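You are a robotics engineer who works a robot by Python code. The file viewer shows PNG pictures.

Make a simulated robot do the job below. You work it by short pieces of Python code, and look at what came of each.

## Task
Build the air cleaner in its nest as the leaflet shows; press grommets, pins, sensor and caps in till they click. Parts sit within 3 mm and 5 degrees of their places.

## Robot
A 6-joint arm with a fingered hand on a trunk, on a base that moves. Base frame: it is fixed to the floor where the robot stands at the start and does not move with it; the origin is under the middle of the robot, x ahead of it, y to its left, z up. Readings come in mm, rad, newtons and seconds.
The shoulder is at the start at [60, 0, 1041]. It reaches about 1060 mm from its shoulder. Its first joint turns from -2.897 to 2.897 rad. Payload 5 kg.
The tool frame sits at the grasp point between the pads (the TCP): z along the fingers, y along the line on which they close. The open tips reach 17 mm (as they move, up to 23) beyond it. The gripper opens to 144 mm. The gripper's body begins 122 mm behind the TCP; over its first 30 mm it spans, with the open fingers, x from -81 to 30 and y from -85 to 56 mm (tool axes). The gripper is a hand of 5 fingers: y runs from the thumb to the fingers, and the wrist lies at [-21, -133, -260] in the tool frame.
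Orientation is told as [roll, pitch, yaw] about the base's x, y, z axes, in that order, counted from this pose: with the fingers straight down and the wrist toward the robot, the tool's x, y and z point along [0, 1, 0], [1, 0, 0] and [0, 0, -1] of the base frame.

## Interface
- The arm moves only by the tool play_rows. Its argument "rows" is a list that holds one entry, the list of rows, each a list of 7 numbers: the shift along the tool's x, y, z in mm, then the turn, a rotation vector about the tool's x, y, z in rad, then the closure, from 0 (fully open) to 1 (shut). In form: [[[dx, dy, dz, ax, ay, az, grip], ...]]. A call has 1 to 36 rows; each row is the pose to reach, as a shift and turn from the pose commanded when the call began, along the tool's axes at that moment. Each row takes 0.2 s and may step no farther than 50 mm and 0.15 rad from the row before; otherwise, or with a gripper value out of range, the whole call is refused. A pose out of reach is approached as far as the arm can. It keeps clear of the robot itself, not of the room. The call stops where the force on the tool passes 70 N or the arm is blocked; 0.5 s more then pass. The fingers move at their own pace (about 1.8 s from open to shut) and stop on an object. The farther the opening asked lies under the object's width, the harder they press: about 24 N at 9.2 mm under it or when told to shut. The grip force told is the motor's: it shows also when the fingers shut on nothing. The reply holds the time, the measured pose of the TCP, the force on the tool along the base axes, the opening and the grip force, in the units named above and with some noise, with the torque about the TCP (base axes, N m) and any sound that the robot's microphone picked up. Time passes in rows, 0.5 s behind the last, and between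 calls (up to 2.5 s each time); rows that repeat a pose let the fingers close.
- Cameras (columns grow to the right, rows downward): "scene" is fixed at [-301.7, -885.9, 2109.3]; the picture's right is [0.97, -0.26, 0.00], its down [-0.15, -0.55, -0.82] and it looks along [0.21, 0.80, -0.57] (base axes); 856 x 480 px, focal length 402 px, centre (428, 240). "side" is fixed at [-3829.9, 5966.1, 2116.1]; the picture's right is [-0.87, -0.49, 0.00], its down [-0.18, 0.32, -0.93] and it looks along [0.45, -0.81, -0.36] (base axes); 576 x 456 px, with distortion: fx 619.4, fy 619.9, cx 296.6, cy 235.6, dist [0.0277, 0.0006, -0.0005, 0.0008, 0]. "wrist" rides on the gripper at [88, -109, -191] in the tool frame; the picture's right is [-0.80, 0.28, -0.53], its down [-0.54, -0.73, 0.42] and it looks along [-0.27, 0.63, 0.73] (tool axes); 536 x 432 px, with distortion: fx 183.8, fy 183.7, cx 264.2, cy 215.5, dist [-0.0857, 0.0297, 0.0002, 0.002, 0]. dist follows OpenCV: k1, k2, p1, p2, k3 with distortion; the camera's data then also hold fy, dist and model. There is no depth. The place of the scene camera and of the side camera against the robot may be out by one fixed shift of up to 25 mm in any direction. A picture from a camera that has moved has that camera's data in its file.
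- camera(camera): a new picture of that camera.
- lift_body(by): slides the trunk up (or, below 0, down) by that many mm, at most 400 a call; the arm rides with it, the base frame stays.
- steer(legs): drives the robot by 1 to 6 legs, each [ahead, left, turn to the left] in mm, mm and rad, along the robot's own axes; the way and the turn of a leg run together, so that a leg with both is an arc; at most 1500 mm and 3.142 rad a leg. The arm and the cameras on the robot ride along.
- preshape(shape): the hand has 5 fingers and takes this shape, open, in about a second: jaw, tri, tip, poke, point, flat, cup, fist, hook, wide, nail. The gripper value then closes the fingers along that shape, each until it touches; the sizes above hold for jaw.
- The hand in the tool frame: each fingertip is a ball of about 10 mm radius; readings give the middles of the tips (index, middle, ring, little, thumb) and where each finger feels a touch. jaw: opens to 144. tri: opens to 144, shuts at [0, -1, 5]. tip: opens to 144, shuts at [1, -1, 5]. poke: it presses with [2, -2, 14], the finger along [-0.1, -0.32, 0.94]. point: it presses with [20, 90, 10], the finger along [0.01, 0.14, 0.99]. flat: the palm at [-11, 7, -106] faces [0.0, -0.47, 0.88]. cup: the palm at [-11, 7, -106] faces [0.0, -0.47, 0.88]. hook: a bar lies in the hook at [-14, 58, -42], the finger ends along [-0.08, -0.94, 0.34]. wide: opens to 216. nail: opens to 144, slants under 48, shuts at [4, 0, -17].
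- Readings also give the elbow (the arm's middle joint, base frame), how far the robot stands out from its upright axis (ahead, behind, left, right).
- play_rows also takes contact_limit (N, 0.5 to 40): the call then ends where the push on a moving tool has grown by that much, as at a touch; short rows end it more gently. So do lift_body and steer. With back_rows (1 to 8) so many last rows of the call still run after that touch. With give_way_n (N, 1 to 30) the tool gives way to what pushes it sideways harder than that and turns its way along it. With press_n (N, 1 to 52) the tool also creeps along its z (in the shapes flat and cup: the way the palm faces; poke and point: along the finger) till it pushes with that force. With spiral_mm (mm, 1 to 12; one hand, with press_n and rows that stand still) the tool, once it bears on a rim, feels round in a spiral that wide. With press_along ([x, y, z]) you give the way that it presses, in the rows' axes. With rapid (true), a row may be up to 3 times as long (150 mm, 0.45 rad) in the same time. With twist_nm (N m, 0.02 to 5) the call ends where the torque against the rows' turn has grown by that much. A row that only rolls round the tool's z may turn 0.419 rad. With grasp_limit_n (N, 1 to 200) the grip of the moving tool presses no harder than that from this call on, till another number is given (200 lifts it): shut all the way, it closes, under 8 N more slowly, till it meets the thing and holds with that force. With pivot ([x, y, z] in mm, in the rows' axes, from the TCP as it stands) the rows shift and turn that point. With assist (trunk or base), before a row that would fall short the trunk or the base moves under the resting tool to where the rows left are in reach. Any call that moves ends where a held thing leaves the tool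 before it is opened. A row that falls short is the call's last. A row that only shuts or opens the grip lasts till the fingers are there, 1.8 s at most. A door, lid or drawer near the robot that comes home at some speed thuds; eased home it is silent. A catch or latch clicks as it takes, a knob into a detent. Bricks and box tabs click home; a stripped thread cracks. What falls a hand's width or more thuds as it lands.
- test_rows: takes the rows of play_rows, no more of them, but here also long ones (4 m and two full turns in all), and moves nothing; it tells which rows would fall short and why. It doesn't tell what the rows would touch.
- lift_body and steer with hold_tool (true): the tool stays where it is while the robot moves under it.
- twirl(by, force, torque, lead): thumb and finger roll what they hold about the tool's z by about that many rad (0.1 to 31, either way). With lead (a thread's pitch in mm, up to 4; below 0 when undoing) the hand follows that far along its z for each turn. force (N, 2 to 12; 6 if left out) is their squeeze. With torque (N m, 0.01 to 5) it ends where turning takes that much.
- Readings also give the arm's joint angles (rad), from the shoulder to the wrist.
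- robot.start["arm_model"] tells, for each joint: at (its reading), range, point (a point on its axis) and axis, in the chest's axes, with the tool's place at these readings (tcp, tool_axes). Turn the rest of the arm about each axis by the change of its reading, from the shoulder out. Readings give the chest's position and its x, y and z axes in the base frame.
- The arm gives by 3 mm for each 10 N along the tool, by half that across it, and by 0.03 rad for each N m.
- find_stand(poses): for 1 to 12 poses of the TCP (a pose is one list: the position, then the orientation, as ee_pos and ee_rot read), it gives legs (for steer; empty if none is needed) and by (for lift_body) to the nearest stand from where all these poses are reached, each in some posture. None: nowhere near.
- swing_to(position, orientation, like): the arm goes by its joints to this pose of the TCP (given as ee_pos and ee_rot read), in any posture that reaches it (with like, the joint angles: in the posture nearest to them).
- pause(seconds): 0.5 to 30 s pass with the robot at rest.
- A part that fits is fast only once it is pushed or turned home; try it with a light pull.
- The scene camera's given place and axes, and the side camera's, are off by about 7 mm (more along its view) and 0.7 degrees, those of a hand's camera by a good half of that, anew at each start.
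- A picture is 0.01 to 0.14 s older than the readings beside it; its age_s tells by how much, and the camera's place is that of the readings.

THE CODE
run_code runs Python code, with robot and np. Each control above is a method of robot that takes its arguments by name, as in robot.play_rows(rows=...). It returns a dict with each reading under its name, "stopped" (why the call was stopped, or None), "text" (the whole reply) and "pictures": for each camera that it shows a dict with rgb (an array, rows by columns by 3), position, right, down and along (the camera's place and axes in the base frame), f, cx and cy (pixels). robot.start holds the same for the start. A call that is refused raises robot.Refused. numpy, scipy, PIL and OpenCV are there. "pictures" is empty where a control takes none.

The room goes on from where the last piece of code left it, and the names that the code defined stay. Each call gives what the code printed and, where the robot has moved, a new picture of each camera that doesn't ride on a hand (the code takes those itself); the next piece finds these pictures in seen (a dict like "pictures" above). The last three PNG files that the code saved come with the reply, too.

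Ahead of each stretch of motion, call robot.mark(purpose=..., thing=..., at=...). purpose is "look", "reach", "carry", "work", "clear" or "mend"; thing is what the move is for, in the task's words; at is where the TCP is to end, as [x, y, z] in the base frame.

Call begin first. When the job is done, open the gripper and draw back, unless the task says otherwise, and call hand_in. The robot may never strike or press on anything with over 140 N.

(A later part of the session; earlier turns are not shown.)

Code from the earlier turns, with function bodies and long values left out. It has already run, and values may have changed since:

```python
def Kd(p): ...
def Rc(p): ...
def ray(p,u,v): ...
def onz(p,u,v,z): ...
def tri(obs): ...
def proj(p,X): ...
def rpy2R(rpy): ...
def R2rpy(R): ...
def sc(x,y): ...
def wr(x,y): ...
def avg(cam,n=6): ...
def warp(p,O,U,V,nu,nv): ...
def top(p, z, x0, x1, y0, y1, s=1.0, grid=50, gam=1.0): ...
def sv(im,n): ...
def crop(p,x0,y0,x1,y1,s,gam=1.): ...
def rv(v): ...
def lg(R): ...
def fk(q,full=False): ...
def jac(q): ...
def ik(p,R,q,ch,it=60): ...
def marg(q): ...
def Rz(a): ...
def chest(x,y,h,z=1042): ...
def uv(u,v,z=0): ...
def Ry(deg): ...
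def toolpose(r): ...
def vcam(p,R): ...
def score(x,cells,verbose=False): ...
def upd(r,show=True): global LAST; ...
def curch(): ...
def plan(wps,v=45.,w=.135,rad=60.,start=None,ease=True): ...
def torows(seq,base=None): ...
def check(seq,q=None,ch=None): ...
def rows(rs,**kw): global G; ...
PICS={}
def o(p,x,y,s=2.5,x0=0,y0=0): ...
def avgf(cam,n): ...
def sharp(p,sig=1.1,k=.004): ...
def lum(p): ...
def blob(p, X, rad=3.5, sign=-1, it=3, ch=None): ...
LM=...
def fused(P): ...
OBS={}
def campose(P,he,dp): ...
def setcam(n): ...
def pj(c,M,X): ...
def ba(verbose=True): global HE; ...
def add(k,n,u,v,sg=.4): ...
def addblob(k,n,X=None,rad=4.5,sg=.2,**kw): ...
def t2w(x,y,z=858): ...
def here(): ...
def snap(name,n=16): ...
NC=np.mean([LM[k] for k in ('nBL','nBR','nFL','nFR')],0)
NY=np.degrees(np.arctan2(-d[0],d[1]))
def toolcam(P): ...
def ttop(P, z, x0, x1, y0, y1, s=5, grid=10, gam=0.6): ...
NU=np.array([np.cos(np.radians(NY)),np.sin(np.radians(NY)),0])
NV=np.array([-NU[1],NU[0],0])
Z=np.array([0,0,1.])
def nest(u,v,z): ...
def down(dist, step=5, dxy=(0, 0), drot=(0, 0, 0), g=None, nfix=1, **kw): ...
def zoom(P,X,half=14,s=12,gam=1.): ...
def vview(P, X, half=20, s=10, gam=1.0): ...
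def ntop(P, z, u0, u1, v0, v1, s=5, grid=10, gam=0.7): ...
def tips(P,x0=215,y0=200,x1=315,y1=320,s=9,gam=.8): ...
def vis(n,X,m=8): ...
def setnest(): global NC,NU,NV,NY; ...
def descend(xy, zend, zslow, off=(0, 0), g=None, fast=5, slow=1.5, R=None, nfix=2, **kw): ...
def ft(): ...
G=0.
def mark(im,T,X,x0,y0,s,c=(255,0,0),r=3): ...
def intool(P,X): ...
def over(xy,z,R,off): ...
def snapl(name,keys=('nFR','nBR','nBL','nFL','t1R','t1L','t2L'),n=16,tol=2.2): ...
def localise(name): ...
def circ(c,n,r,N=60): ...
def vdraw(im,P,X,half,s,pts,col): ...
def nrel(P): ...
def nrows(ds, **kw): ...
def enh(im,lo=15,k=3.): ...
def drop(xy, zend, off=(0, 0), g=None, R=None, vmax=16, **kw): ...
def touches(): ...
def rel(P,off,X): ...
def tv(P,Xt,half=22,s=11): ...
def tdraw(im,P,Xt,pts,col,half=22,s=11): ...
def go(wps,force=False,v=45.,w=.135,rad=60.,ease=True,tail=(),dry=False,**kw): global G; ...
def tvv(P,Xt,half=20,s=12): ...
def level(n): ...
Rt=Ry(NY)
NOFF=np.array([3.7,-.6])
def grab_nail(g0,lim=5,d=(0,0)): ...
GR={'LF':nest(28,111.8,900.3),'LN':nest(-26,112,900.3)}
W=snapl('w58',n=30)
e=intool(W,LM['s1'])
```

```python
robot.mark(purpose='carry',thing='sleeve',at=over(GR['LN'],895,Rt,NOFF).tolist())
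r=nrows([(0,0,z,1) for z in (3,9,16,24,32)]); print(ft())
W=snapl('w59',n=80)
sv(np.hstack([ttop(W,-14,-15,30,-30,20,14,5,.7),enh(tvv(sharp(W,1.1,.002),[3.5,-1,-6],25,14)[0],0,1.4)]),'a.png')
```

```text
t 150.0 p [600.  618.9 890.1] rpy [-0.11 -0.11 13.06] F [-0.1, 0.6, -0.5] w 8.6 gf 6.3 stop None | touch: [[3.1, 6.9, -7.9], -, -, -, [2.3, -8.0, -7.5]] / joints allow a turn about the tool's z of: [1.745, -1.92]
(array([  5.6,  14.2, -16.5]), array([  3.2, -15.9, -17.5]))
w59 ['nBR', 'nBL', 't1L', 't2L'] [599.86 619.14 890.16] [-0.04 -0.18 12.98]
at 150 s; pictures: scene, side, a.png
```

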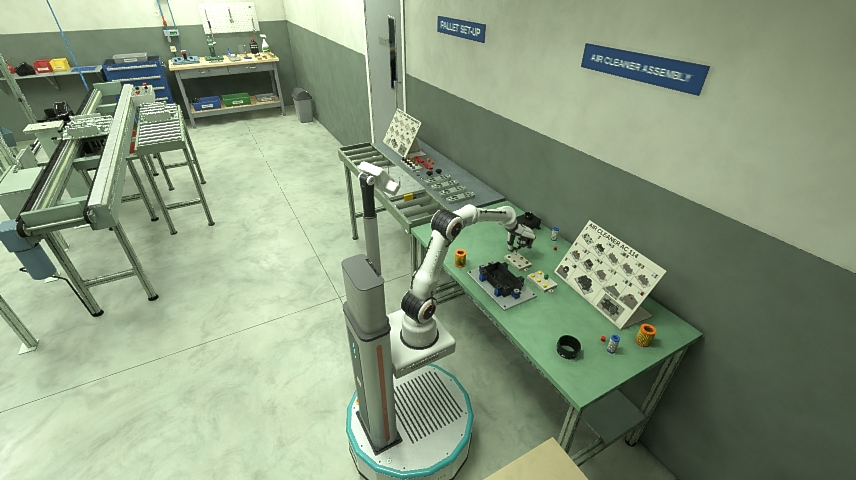

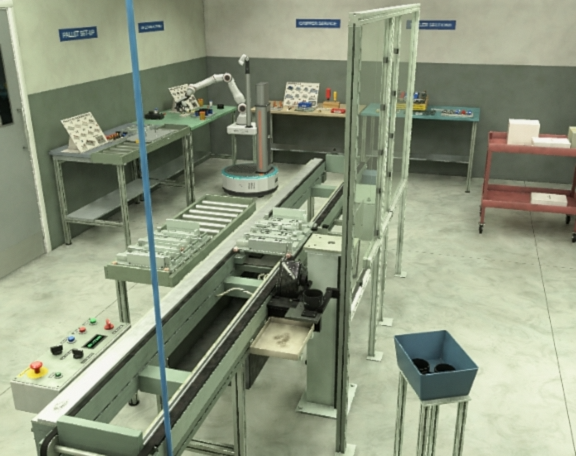

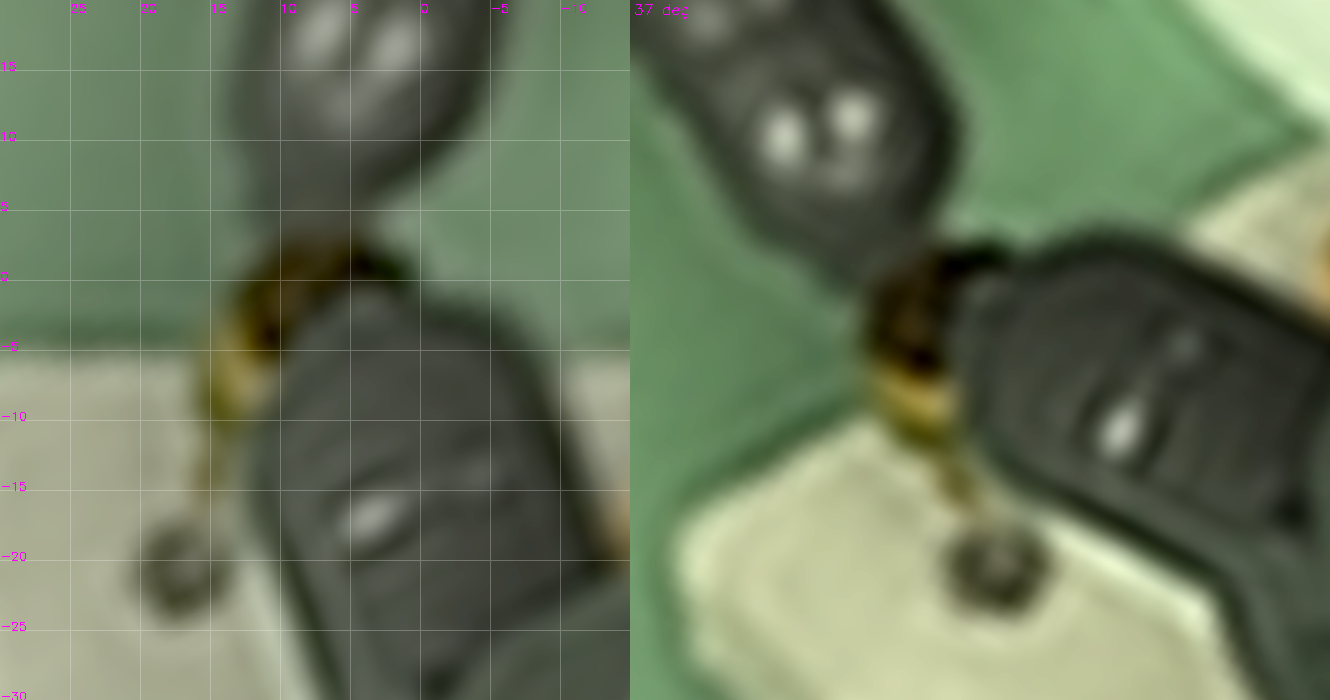

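```python
tipS=np.array([1.3,-.6,14.]); p,R=here(); Rt=Ry(NY)
r=go([(p+[-30,-12,38],Rt),(over(GR['LN'],930,Rt,tipS),Rt)],v=30,rad=30); print(ft())
W=snapl('w60',n=100); Ws=sharp(W,1.1,.002); print(rel(W,tipS,GR['LN']))
sv(np.hstack([ttop(Ws,-14,-15,35,-35,15,14,5,.7),enh(tvv(Ws,[3.5,-1,0],25,14)[0],0,1.6)]),'a.png')
```

```text
rows 10 maxerr 0.0000 minsv 0.24 minmarg 0.29 maxdq 0.09 qend [-0.38 -0.33  0.    2.27 -0.6   0.74  0.46]
t 152.5 p [379.8 537.5 928.9] rpy [ 0.29 -0.11 12.95] F [0.1, -0.4, 0.6] w 7.4 gf 5.8 stop None | touch: [[3.1, 7.7, -6.1], -, -, -, [2.6, -8.3, -7.5]] / joints allow a turn about the tool's z of: [3.665, -0.175]
(array([  3.8,  14.3, -17.1]), array([  2.2, -15.7, -17.5]))
w60 ['nFR', 'nBL', 'nFL', 't1L'] [379.46 537.59 929.73] [ 0.27 -0.14 12.94]
[-1.11 -2.8  15.44]
at 152 s; pictures: scene, side, a.png
```

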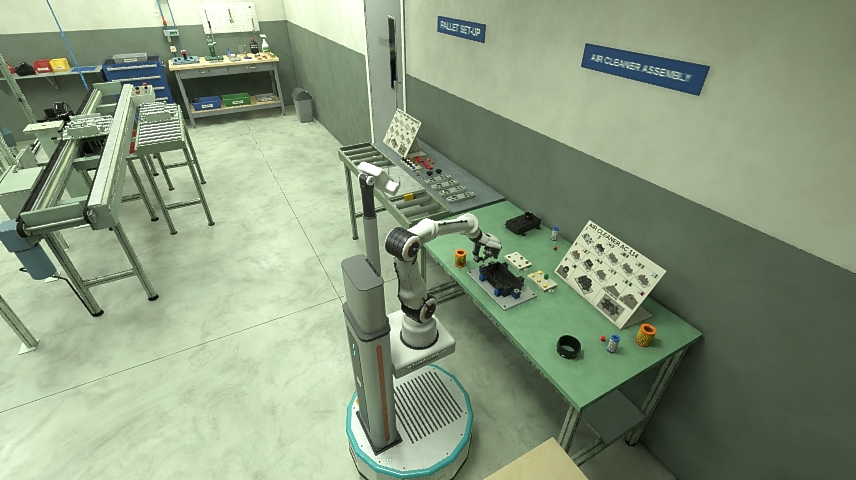

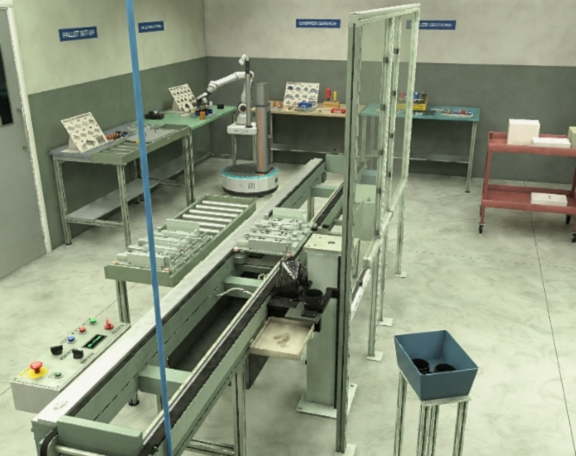

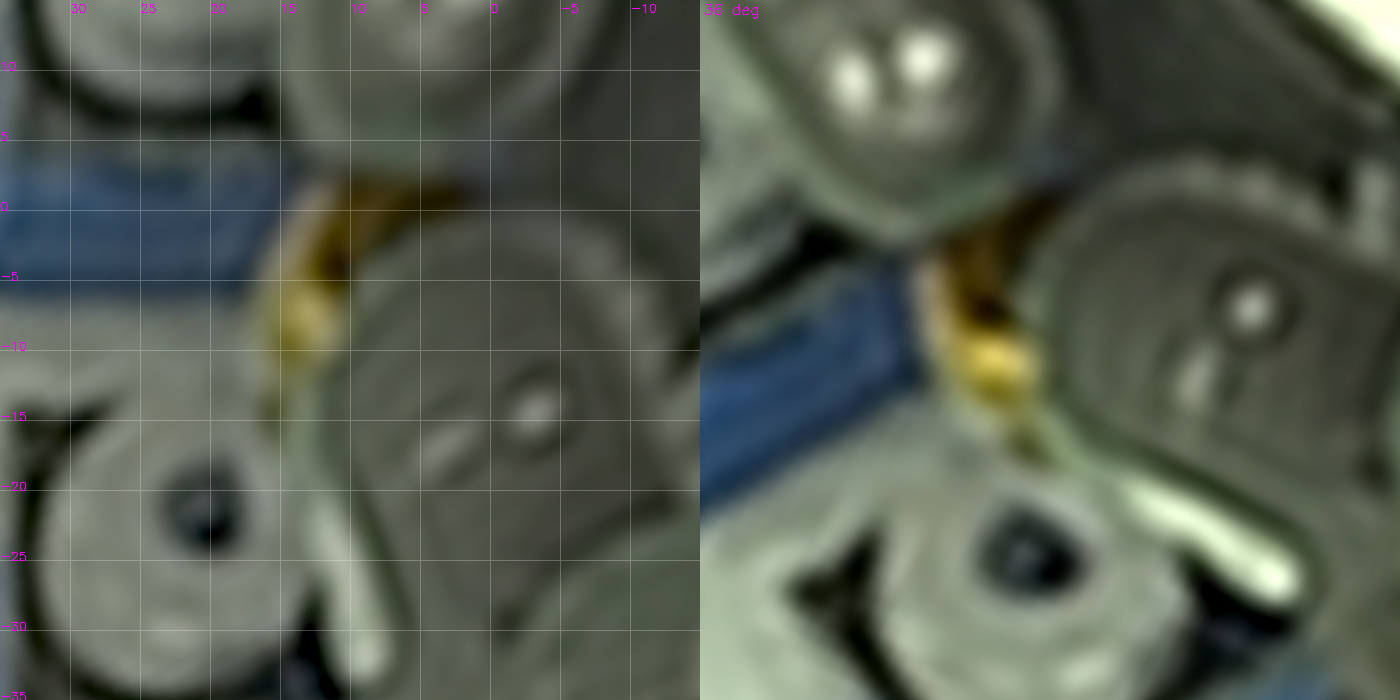

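```python
for n in ('w51','w60'):
    print(addblob('GLN',n,GR['LN'],rad=4.2,sg=.3))
def nco(X): return np.array([(X-NC)@NU,(X-NC)@NV,X[2]])
X,e=tri([(PICS[n],*OBS['GLN',n][:2]) for n in ('w51','w60')]); print(nco(X),e, nco(onz(W,*OBS['GLN','w60'][:2],900.3)))
OBS.pop(('GLN','w51')); u=OBS.pop(('GLN','w60'))
GR['LN']=onz(W,*u[:2],900.3)
tipS=np.array([2.2,-.4,12.5])
robot.mark(purpose='work',thing='sleeve',at=over(GR['LN'],900,Rt,tipS).tolist())
r=drop(GR['LN'],916,tipS,vmax=8); print(ft())
W=snapl('w61',n=100); Ws=sharp(W,1.1,.002); print(rel(W,tipS,GR['LN']))
im=enh(vview(Ws,GR['LN']+[0,0,6],20,16),0,1.6); im2=im.copy()
vdraw(im2,W,GR['LN']+[0,0,6],20,16,circ(GR['LN'],Z,4,30),(255,0,0)); vdraw(im2,W,GR['LN']+[0,0,6],20,16,circ(W['tcp']+W['R']@tipS,Z,3.7,30),(0,255,255))
sv(np.hstack([im,im2]),'a.png')
```

```text
(array([378.99, 541.52, 900.3 ]), np.float32(132.0))
(array([379.51, 541.64, 900.3 ]), np.float32(89.0))
[-26.41 112.33 901.87] [0.02 0.02] [-25.6  111.77 900.3 ]
corr [0.93 1.99] rows 3
t 154.2 p [379.9 541.7 915.4] rpy [ 0.23  0.   12.95] F [1.0, 0.1, -0.4] w 7.4 gf 5.9 stop None | touch: [[3.7, 7.0, -7.2], -, -, -, [2.3, -8.0, -7.2]] / joints allow a turn about the tool's z of: [3.491, -0.175]
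(array([  3.8,  14.3, -17.1]), array([  2.2, -15.7, -17.5]))
w61 ['nFR', 'nBL', 'nFL', 't1L'] [380.47 541.51 916.16] [ 0.22  0.   12.88]
[0.51 1.91 3.37]
at 154 s; pictures: scene, side, a.png
```

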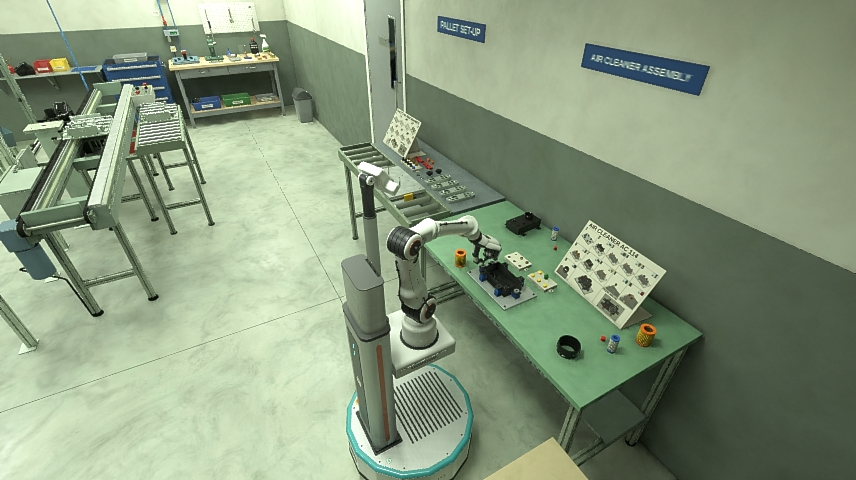

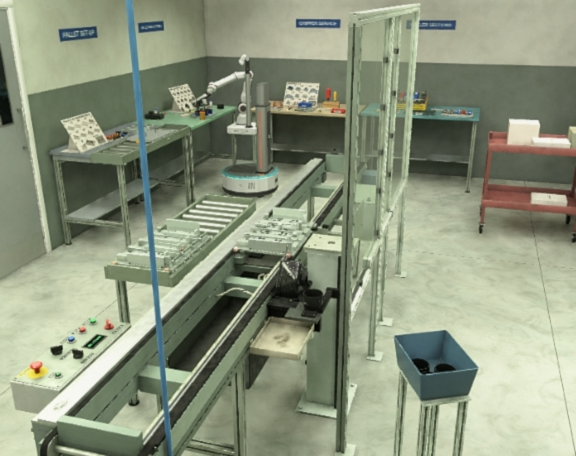

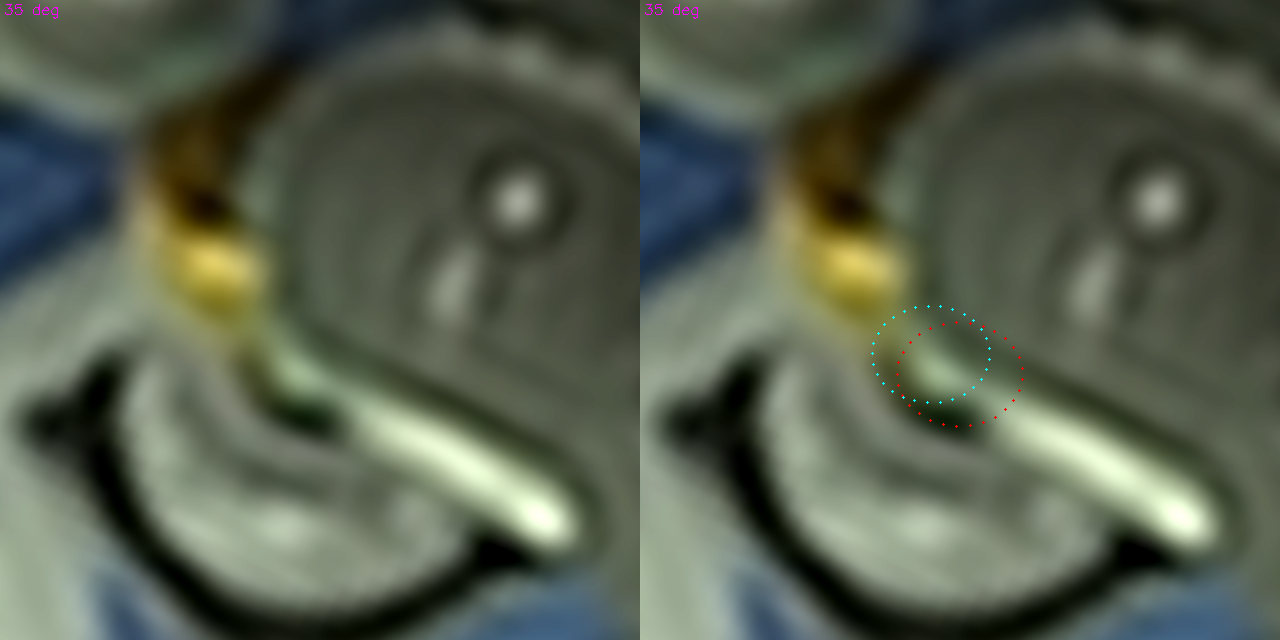

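```python
W=snapl('w61b',n=40); print(W['raw'][0],PICS['w61']['raw'][0]); print(rel(W,tipS,GR['LN']))
for k in ('nFR','nBL','nFL'): print(OBS[k,'w61'][:2],OBS[k,'w61b'][:2])
```

```text
w61b ['nFR', 'nBL', 'nFL', 't1L'] [380.47 541.51 916.16] [ 0.22  0.   12.88]
[ 255.3  601.4 1107.6] [ 255.3  601.4 1107.6]
[0.51 1.91 3.37]
[351.94 353.53] [351.94 353.53]
[252.87 202.15] [252.87 202.16]
[213.15 289.94] [213.15 289.94]
at 154 s; pictures: none, as the robot has not moved
```

```python
r=nrows([(-.25,-1.2,-.8,1),(-.25,-1.2,-1.6,1)])
W=snapl('w62',n=60); e=rel(W,tipS,GR['LN']); print(e)
def hv(P,H,tip,half=20,s=16,rh=4,rt=3.7):
    Ps=sharp(P,1.1,.002); im=enh(vview(Ps,H+[0,0,6],half,s),0,1.6); im2=im.copy()
    vdraw(im2,P,H+[0,0,6],half,s,circ(H,Z,rh,30),(255,0,0)); vdraw(im2,P,H+[0,0,6],half,s,circ(P['tcp']+P['R']@tip,Z,rt,30),(0,255,255)); return np.hstack([im,im2])
sv(hv(W,GR['LN'],tipS),'a.png')
if np.abs(e[:2]).max()<.8:
    r=nrows([(0,0,-z,1) for z in np.arange(1.2,14,1.2)],contact_limit=2); print(ft())
    W=snapl('w63',n=60); print(rel(W,tipS,GR['LN'])); sv(hv(W,GR['LN'],tipS),'b.png')
```

```text
t 154.7 p [380.3 540.8 915.4] rpy [ 0.29  0.   12.95] F [-0.5, 0.7, 0.2] w 7.4 gf 6.5 stop None | touch: [[3.0, 6.9, -7.0], -, -, -, [1.4, -7.9, -7.5]] / joints allow a turn about the tool's z of: [3.491, -0.175]
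w62 ['nFR', 'nBL', 'nFL', 't1L'] [380.06 540.42 916.05] [ 0.28 -0.03 12.92]
[-0.13  0.95  3.26]
at 155 s; pictures: scene, side, a.png
```

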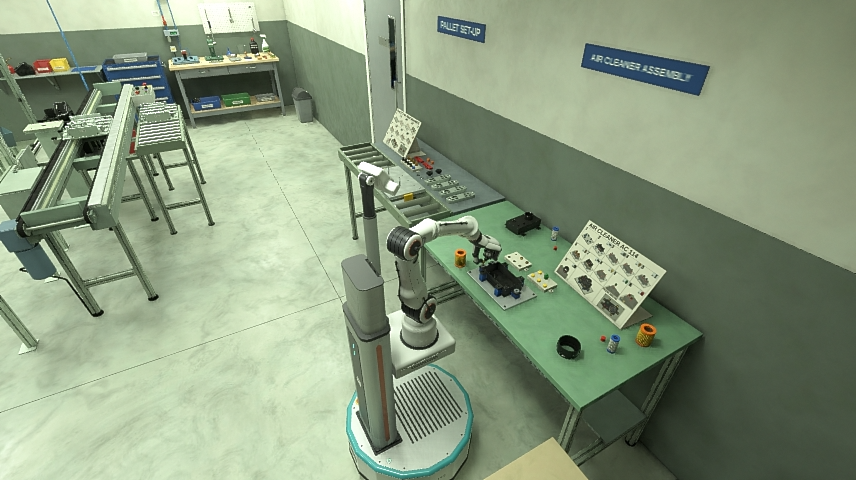

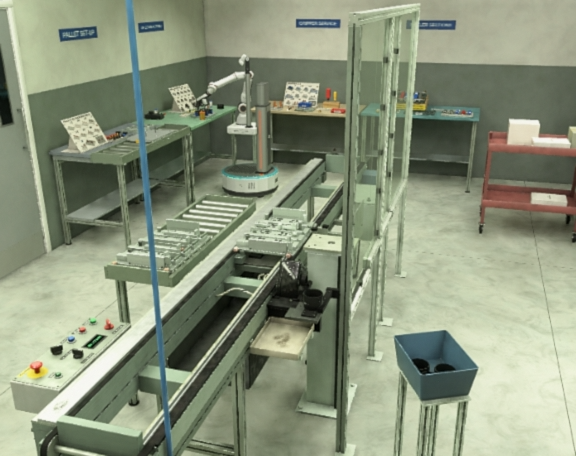

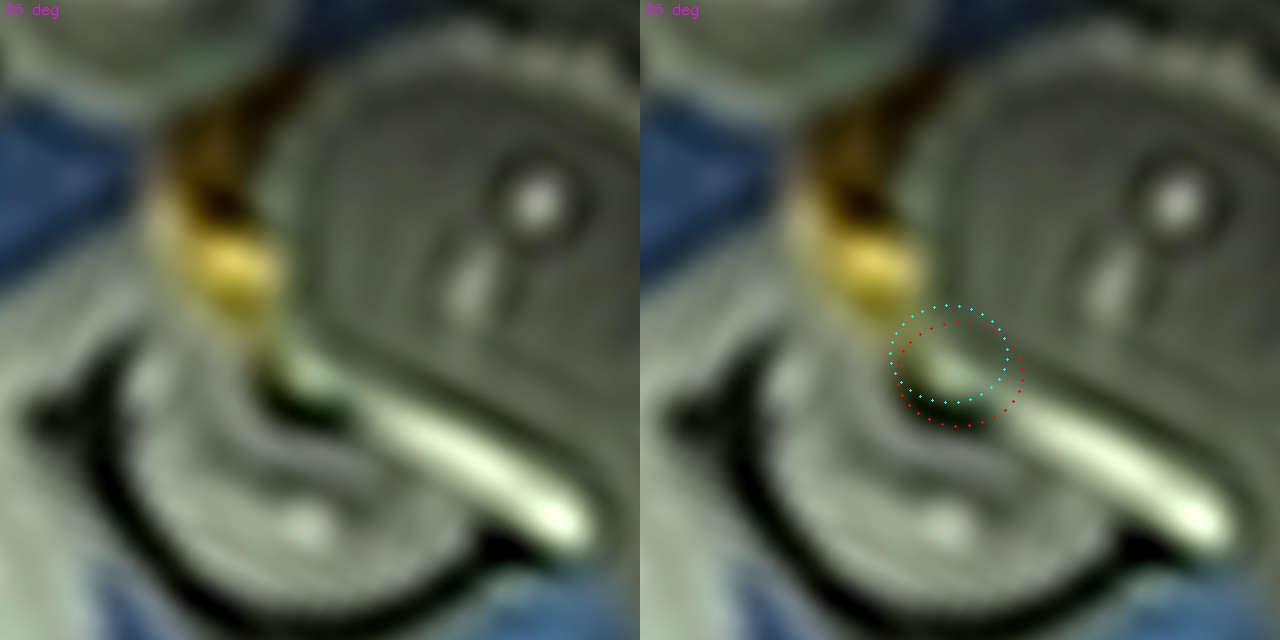

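```python
r=nrows([(0,-.6,-z,1) for z in np.arange(.5,13,1.2)],contact_limit=2); print(ft())
W=snapl('w63',n=60); print(rel(W,tipS,GR['LN'])); sv(hv(W,GR['LN'],tipS),'b.png')
```

```text
t 157.2 p [381.8 539.  902.6] rpy [ 0.23  0.   12.95] F [-0.4, 0.1, 0.6] w 7.3 gf 6.0 stop None | touch: [[2.9, 6.9, -6.4], -, -, -, [2.6, -9.0, -6.4]] / joints allow a turn about the tool's z of: [3.491, 0.0]
(array([  3.8,  14.3, -17.1]), array([  2.2, -15.7, -17.5]))
w63 ['nFR', 'nBL', 'nFL', 't1L'] [380.84 539.17 903.51] [ 0.25 -0.01 12.95]
[ 0.35 -0.45 -9.28]
at 157 s; pictures: scene, side, b.png
```

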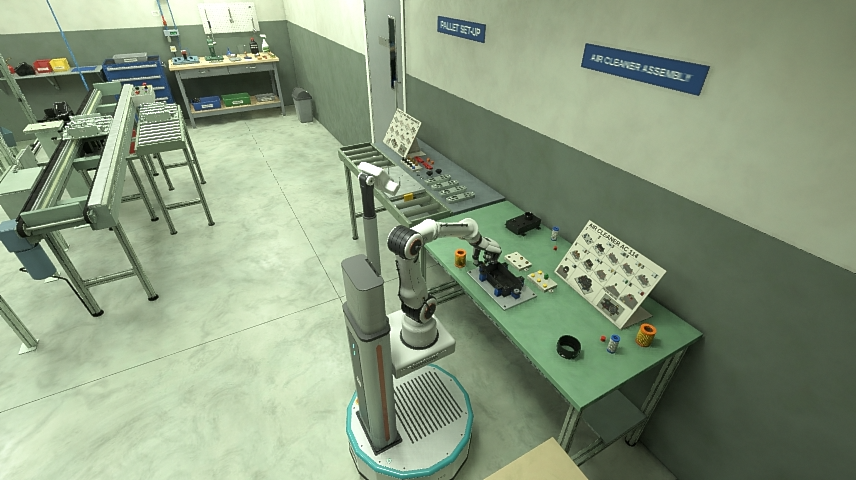

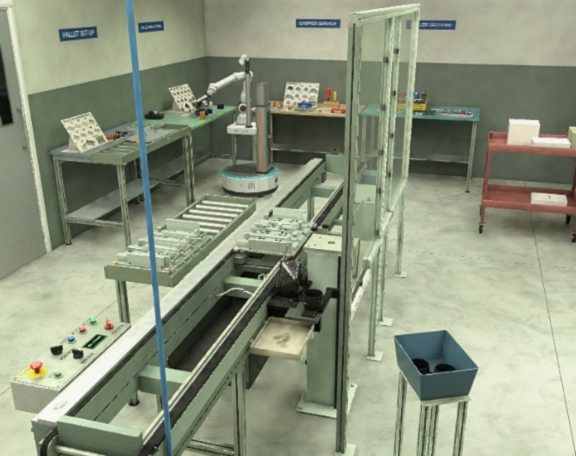

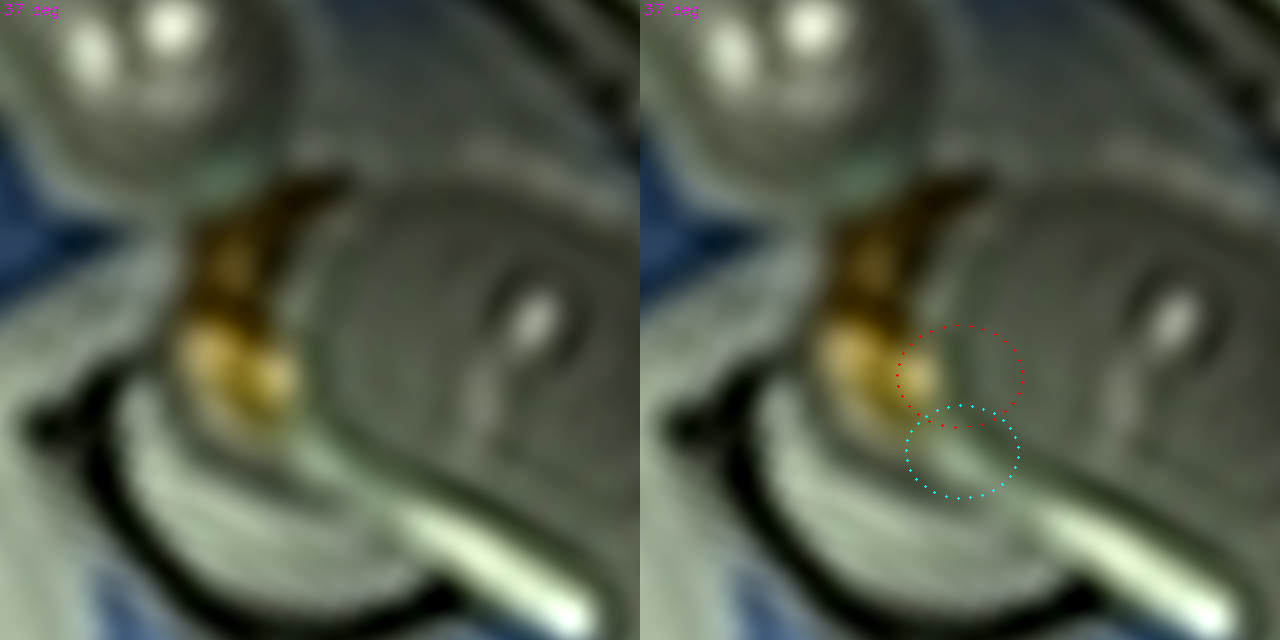

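```python
r=nrows([(0,-.3,-z,1) for z in np.arange(1.2,9,1.2)],contact_limit=2); print(ft())
W=snapl('w64',n=20); print(rel(W,tipS,GR['LN']))
robot.mark(purpose='clear',thing='sleeve',at=nest(-10,108,935).tolist())
r=nrows([(0,0,.5,.85),(0,0,.5,.85)])
p,R=here()
r=go([(p+[0,0,22],Rt),(nest(30,105,935),Rt)],v=28,rad=15)
W=snapl('w65',n=60)
sv(np.hstack([ntop(W,900.3,-50,50,85,135,9,5,.7),enh(vview(W,GR['LN']+[0,0,4],25,18),0,1.6)]),'a.png')
```

```text
t 158.6 p [381.4 538.7 900.7] rpy [ 0.23  0.   12.95] F [-0.5, -0.4, 0.1] w 7.3 gf 5.7 stop stopped in row 4: the force on the tool changed by as much as was asked; the commanded pose now lies on the row's line, as far along as the tool got | touch: [[2.6, 6.6, -7.3], -, -, -, [1.1, -9.8, -6.3]] / joints allow a turn about the tool's z of: [3.491, 0.0] / stopped in row 4: the force on the tool changed by as much as was asked; the commanded pose now lies on the row's line, as far along as the tool got
(array([  3.8,  14.3, -17.1]), array([  2.2, -15.7, -17.5]))
w64 ['nFR', 'nBL', 'nFL', 't1L'] [381.15 539.02 900.33] [ 0.26  0.02 12.9 ]
[  0.61  -0.67 -12.46]
t 160.3 p [381.9 539.2 900.9] rpy [ 0.23  0.   12.95] F [-0.2, 0.3, 0.3] w 22.4 gf 0.1 stop None | joints allow a turn about the tool's z of: [3.491, 0.0]
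rows 5 maxerr 0.0000 minsv 0.22 minmarg 0.27 maxdq 0.06 qend [-0.31 -0.18  0.    2.13 -0.53  0.7   0.37]
t 161.6 p [434.3 548.7 934.4] rpy [-0.23  0.57 12.95] F [0.1, 0.0, 0.6] w 22.5 gf 0.1 stop None | joints allow a turn about the tool's z of: [3.665, -0.175]
w65 ['nFR', 'nBL', 'nFL', 't1L'] [434.13 548.1  934.52] [-0.18  0.53 12.93]
at 162 s; pictures: scene, side, a.png
```

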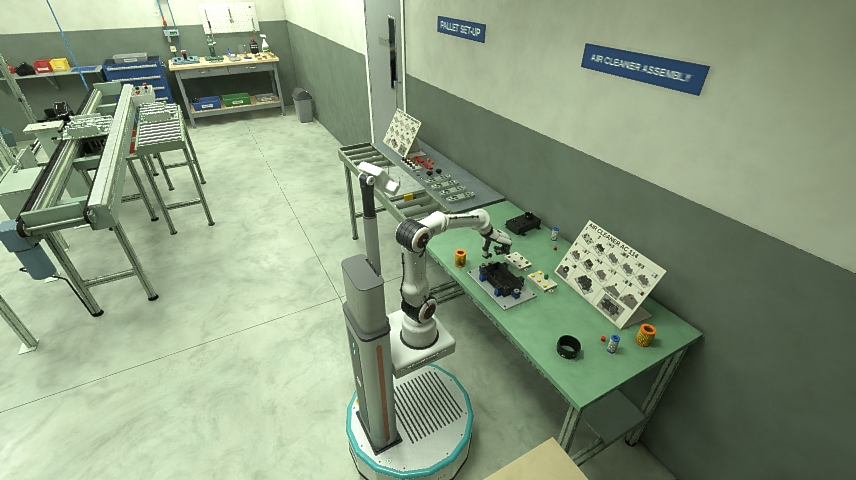

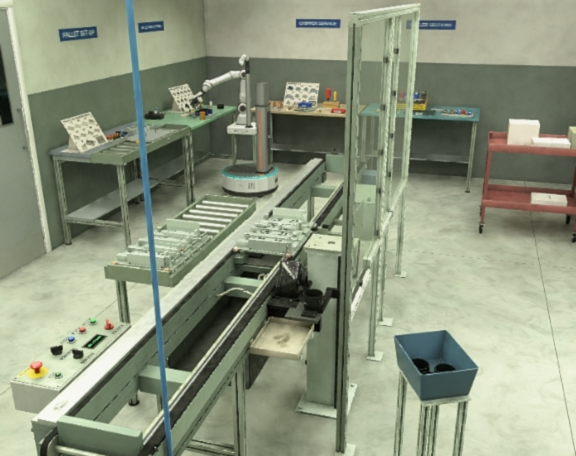

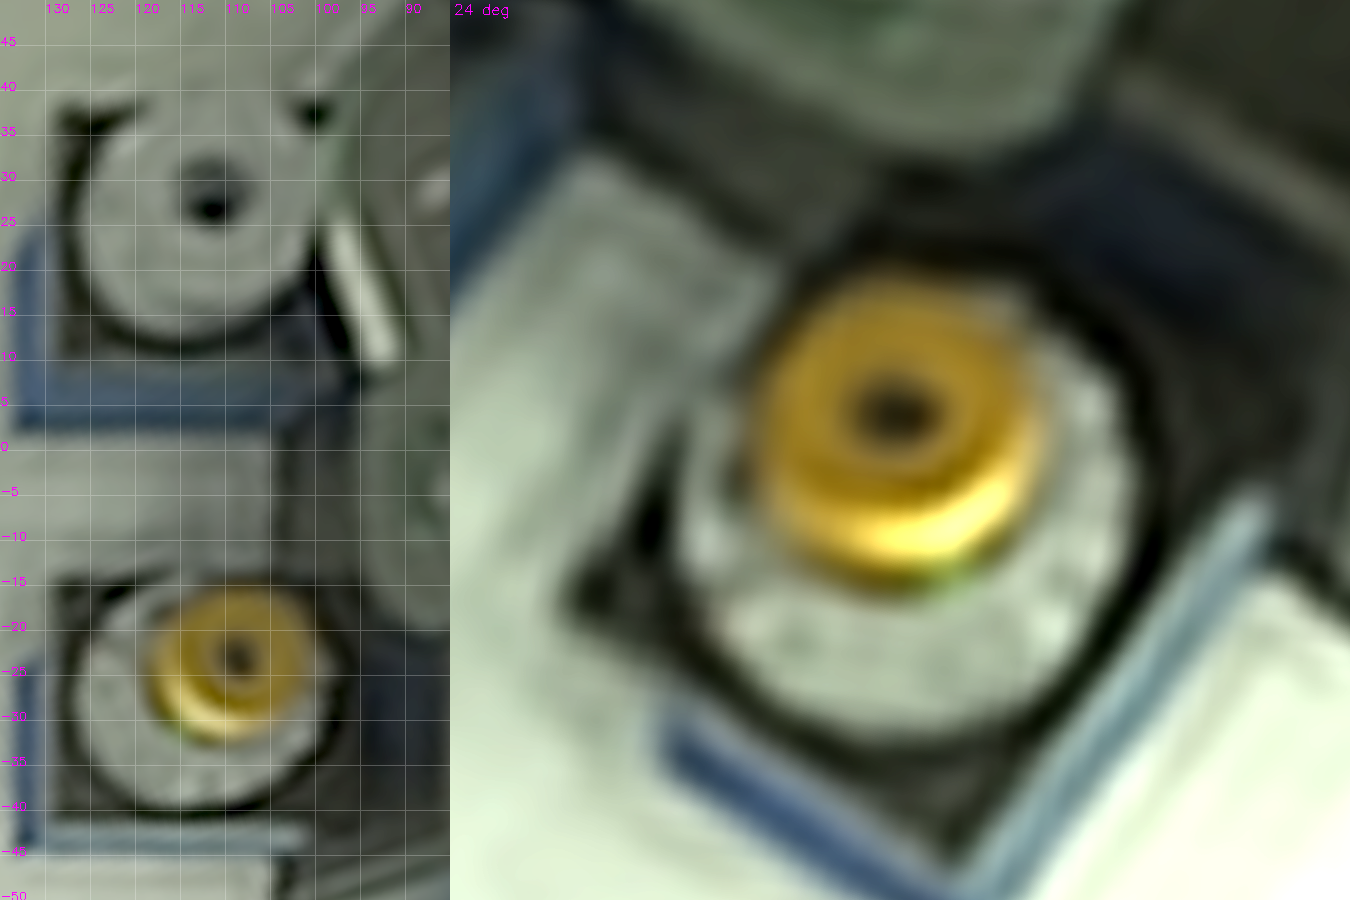

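```python
print(nco(blob(W,GR['LF'],4.2)[1]))
robot.mark(purpose='reach',thing='sleeve',at=over(LM['s2'],861,Rt,NOFF).tolist())
NOFF=np.array([3.9,-.8])
r=go([(over(LM['s2'],920,Rt,NOFF),Rt,.86),(over(LM['s2'],892,Rt,NOFF),Rt)],v=36,rad=25)
W=snapl('w66',n=30); X=blob(W,LM['s2'],2.8); print(X,LM['s2'])
r=drop(LM['s2'],863.5,NOFF,R=Ry(NY),vmax=14); print(ft())
W=snapl('w67',n=30); e=intool(W,LM['s2']); print(e)
sv(ttop(W,e[2],-20,25,-25,25,14,5,.7),'a.png')
```

```text
[ 28.34 111.2  900.3 ]
rows 8 maxerr 0.0000 minsv 0.25 minmarg 0.48 maxdq 0.09 qend [-0.18  0.31  0.    1.67 -0.4   0.62  0.21]
t 163.7 p [610.7 575.5 891.4] rpy [-0.06 -0.23 13.01] F [-0.2, 0.1, 0.6] w 21.8 gf 0.1 stop None | joints allow a turn about the tool's z of: [1.92, -1.92]
w66 ['nBL', 't1L'] [610.64 576.44 892.13] [-0.03 -0.33 13.03]
(array([253.29, 255.03]), array([606.4 , 579.32, 875.21]), np.float32(24.333334)) [606.83 579.43 875.21]
corr [-2.15 -0.64] rows 4
t 165.5 p [606.  574.2 865.1] rpy [ 0.   -0.52 13.01] F [0.2, 0.0, -0.4] w 21.8 gf 0.1 stop None | joints allow a turn about the tool's z of: [1.92, 0.0]
(array([  2.7,  22.2, -16.1]), array([  3. , -22.8, -16.6]))
w67 ['nBR', 'nBL', 't1L'] [606.31 575.18 865.21] [ 0.08 -0.5  13.04]
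[ 4.03  1.56 -9.98]
at 165 s; pictures: scene, side, a.png
```

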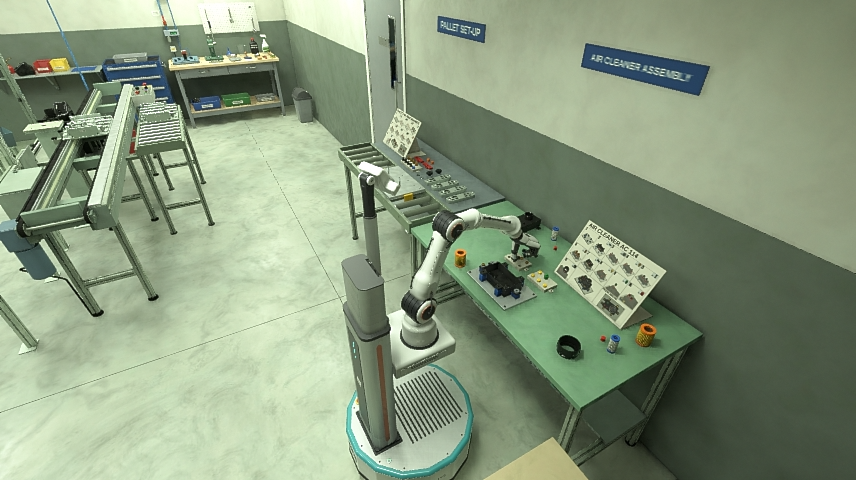

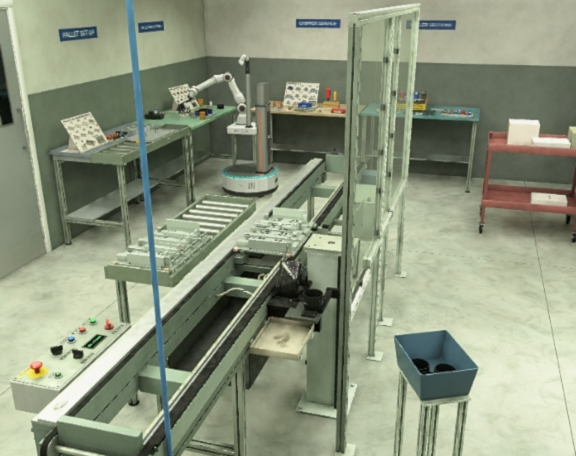

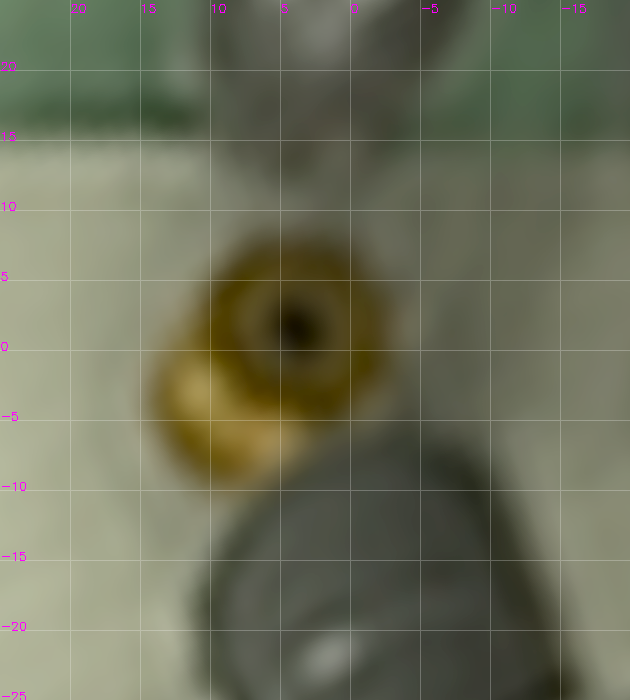

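```python
r=rows([[0,.9,1.5,0,0,0,.88]]+[[0,.9,2.5,0,0,0,.88]]*3+[[0,.9,2.5,0,0,0,1.]],press_n=3,grasp_limit_n=5); print(ft())
W=snapl('w68',n=30); print(intool(W,LM['s2'])); t=touches()
if t[0] is not None and t[4] is not None and t[0][1]<11.5 and not r['stopped']:
    robot.mark(purpose='carry',thing='sleeve',at=over(GR['LF'],897,Rt,NOFF).tolist())
    r=nrows([(0,0,z,1) for z in (3,9,16,24,32)]); print(ft())
    W=snapl('w69',n=80)
    sv(np.hstack([ttop(PICS['w68'],-14,-15,30,-30,20,14,5,.7),ttop(W,-14,-15,30,-30,20,14,5,.7)]),'a.png')
```

```text
t 167.4 p [607.6 576.  859.6] rpy [ 0.11 -0.52 13.01] F [1.2, -0.5, 2.7] w 11.7 gf 4.7 stop None | mean force: [0.78, -0.33, 3.1] / touch: [[4.9, 7.4, -12.3], -, -, -, [4.0, -8.5, -13.2]] / joints allow a turn about the tool's z of: [1.92, 0.0]
(array([  3.9,  15. , -16.1]), array([  2.8, -16.7, -17.9]))
w68 ['nBL', 't1L'] [607.66 575.66 860.61] [ 0.11 -0.53 12.98]
[  3.88   0.18 -14.59]
t 168.8 p [607.6 574.5 891.2] rpy [ 0.   -0.29 13.06] F [0.3, 0.2, -0.3] w 8.1 gf 3.3 stop None | touch: [[3.9, 7.1, -6.1], -, -, -, [4.1, -8.1, -7.7]] / joints allow a turn about the tool's z of: [1.92, -1.92]
(array([  4.8,  14.1, -15.2]), array([  2.6, -15.6, -17.6]))
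w69 ['nBR', 'nBL', 't1L'] [607.49 575.24 891.86] [ 0.02 -0.3  13.01]
at 169 s; pictures: scene, side, a.png
```

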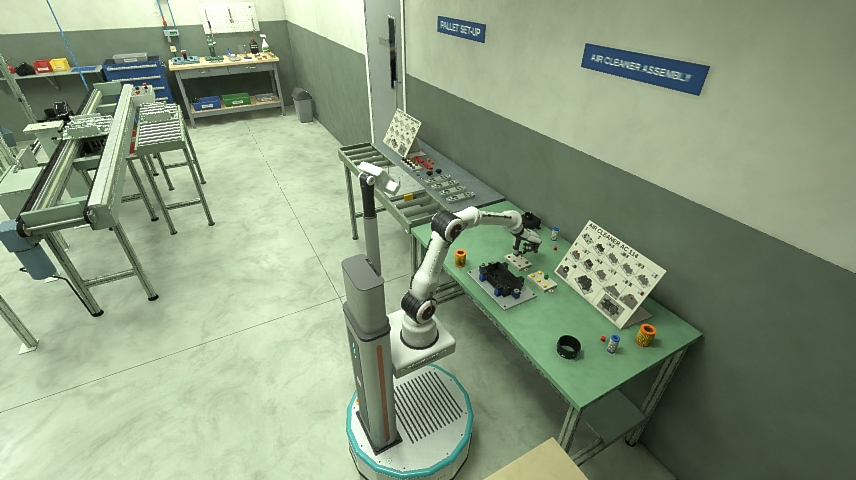

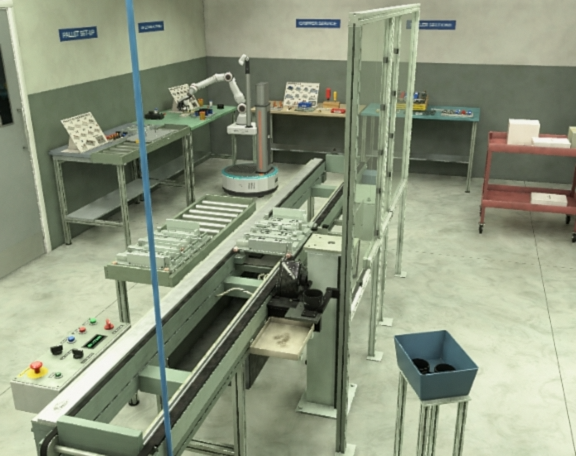

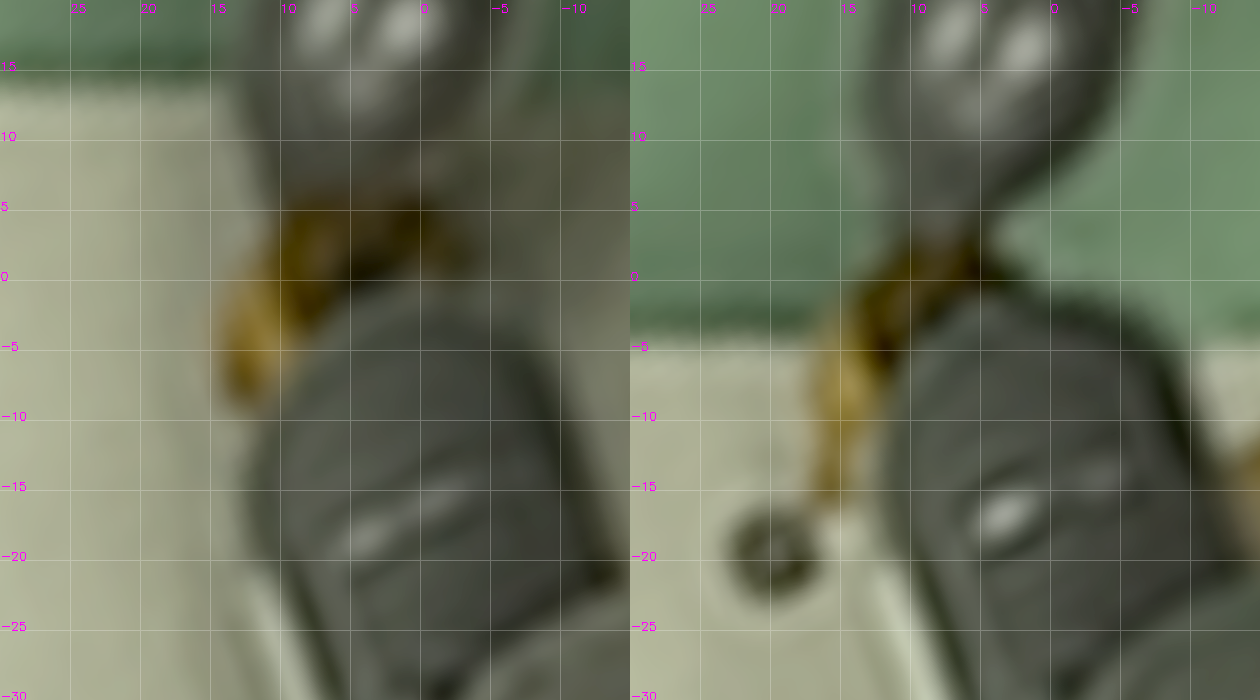

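```python
tipS=np.array([3.2,-.4,12.5]); p,R=here(); GR['LF']=nest(28.2,111.5,900.3)
r=go([(p+[-25,0,36],Rt),(over(GR['LF'],928,Rt,tipS),Rt)],v=30,rad=30); print(ft())
W=snapl('w70',n=100); Ws=sharp(W,1.1,.002); print(rel(W,tipS,GR['LF']),nco(blob(W,GR['LF'],4.2)[1]))
sv(np.hstack([ttop(Ws,-14,-15,35,-35,15,14,5,.7),ttop(sharp(PICS['w60'],1.1,.002),-14,-15,35,-35,15,14,5,.7)]),'a.png')
```

```text
rows 8 maxerr 0.0000 minsv 0.24 minmarg 0.42 maxdq 0.09 qend [-0.32 -0.19  0.    2.15 -0.54  0.69  0.4 ]
t 171.0 p [432.3 549.8 928.2] rpy [ 0.    0.17 12.72] F [-0.4, 0.1, -1.4] w 8.0 gf 2.6 stop None | touch: [[5.0, 7.7, -6.1], -, -, -, [3.5, -8.0, -6.4]] / joints allow a turn about the tool's z of: [3.665, -0.175]
(array([  3.7,  13.3, -15.8]), array([  3.4, -16. , -16.8]))
w70 ['nFR', 'nBL', 'nFL', 't1L'] [432.23 550.48 928.77] [ 0.06  0.16 12.79]
[-0.86  0.3  15.97] [ 28.47 111.61 900.3 ]
at 171 s; pictures: scene, side, a.png
```

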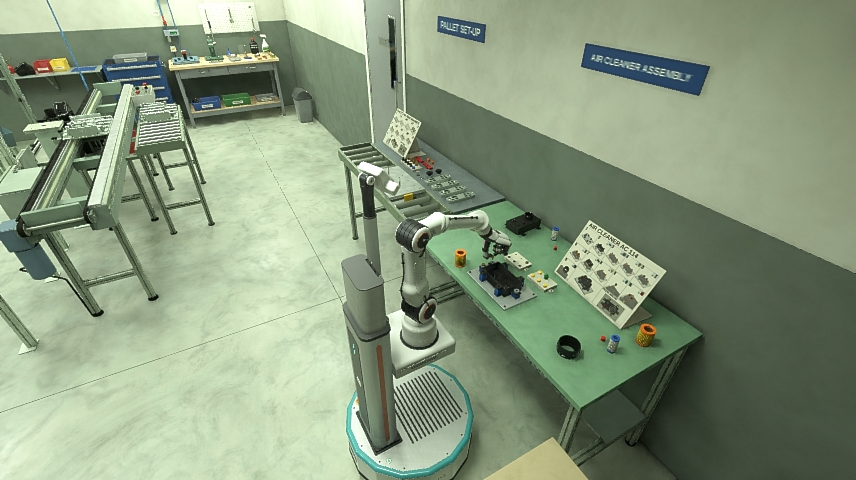

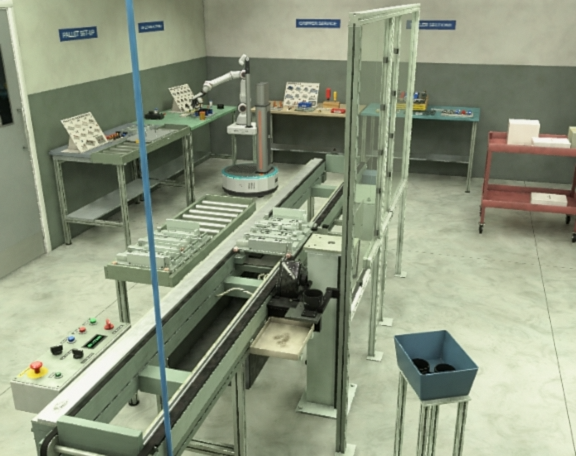

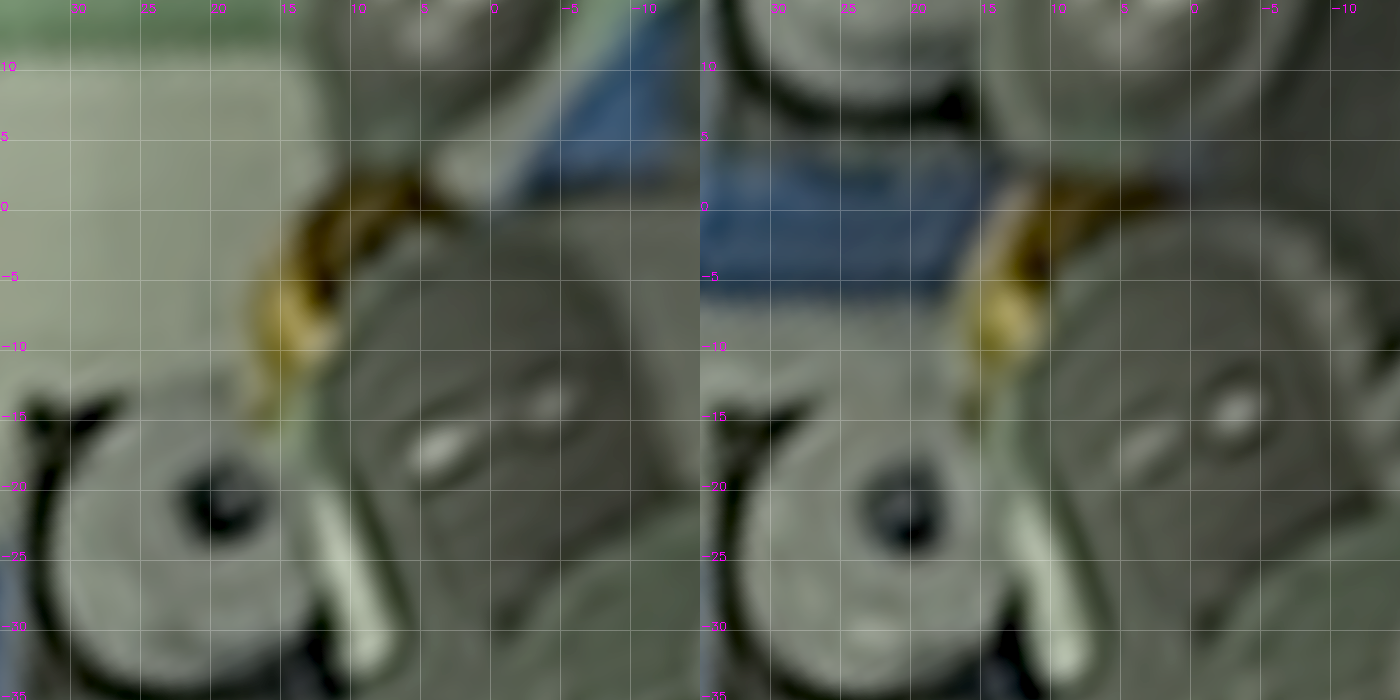

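```python
def insert(H,tip,name,depth=16,lim=2,gap=3,step=1.4,tolr=1.3):
    P=list(PICS.values())[-1]; e=rel(P,tip,H); D=e[2]-gap; n=max(3,int(np.ceil(D/5))); t=np.arange(1,n+1)/n; s=3*t**2-2*t**3
    c=-e[:2]*.7
    nrows([(c[0]*min(1,2*a),c[1]*min(1,2*a),-D*b,G) for a,b in zip(t,s)])
    P=snapl(name+'a',n=30); e=rel(P,tip,H); print('above',e)
    if np.abs(e[:2]).max()>tolr: return False
    c=-e[:2]*.6
    r=nrows([(c[0],c[1],-z,G) for z in np.arange(.7,e[2]+depth,step)],contact_limit=lim); print(ft())
    P=snapl(name+'b',n=40); print('end',rel(P,tip,H)); return True
GR['LF']=nest(28.4,111.6,900.3); tipS=np.array([3.3,.1,12.5])
robot.mark(purpose='work',thing='sleeve',at=over(GR['LF'],900,Rt,tipS).tolist())
insert(GR['LF'],tipS,'w71',depth=16); W=list(PICS.values())[-1]; sv(hv(W,GR['LF'],tipS),'a.png')
```

```text
t 172.0 p [432.4 551.4 915.9] rpy [ 0.    0.29 12.72] F [0.2, 0.4, -0.3] w 8.0 gf 2.8 stop None | touch: [[4.1, 8.0, -6.9], -, -, -, [4.5, -8.2, -7.5]] / joints allow a turn about the tool's z of: [3.665, -0.175]
w71a ['nBL', 'nFL', 't1L'] [432.32 550.67 915.98] [ 0.04  0.31 12.77]
above [-0.47  0.46  3.18]
t 175.0 p [432.1 550.2 903.6] rpy [ 0.    0.29 12.72] F [0.1, 0.0, -0.6] w 8.0 gf 2.7 stop stopped in row 12: the force on the tool changed by as much as was asked; the commanded pose now lies on the row's line, as far along as the tool got | touch: [[4.4, 7.2, -7.1], -, -, -, [4.5, -8.1, -6.3]] / joints allow a turn about the tool's z of: [3.665, 0.0] / stopped in row 12: the force on the tool changed by as much as was asked; the commanded pose now lies on the row's line, as far along as the tool got
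(array([  3.7,  13.3, -15.8]), array([  3.4, -16. , -16.8]))
w71b ['nFR', 'nBL', 'nFL', 't1L'] [432.51 550.55 903.24] [ 0.07  0.29 12.76]
end [-0.29  0.31 -9.56]
at 175 s; pictures: scene, side, a.png
```

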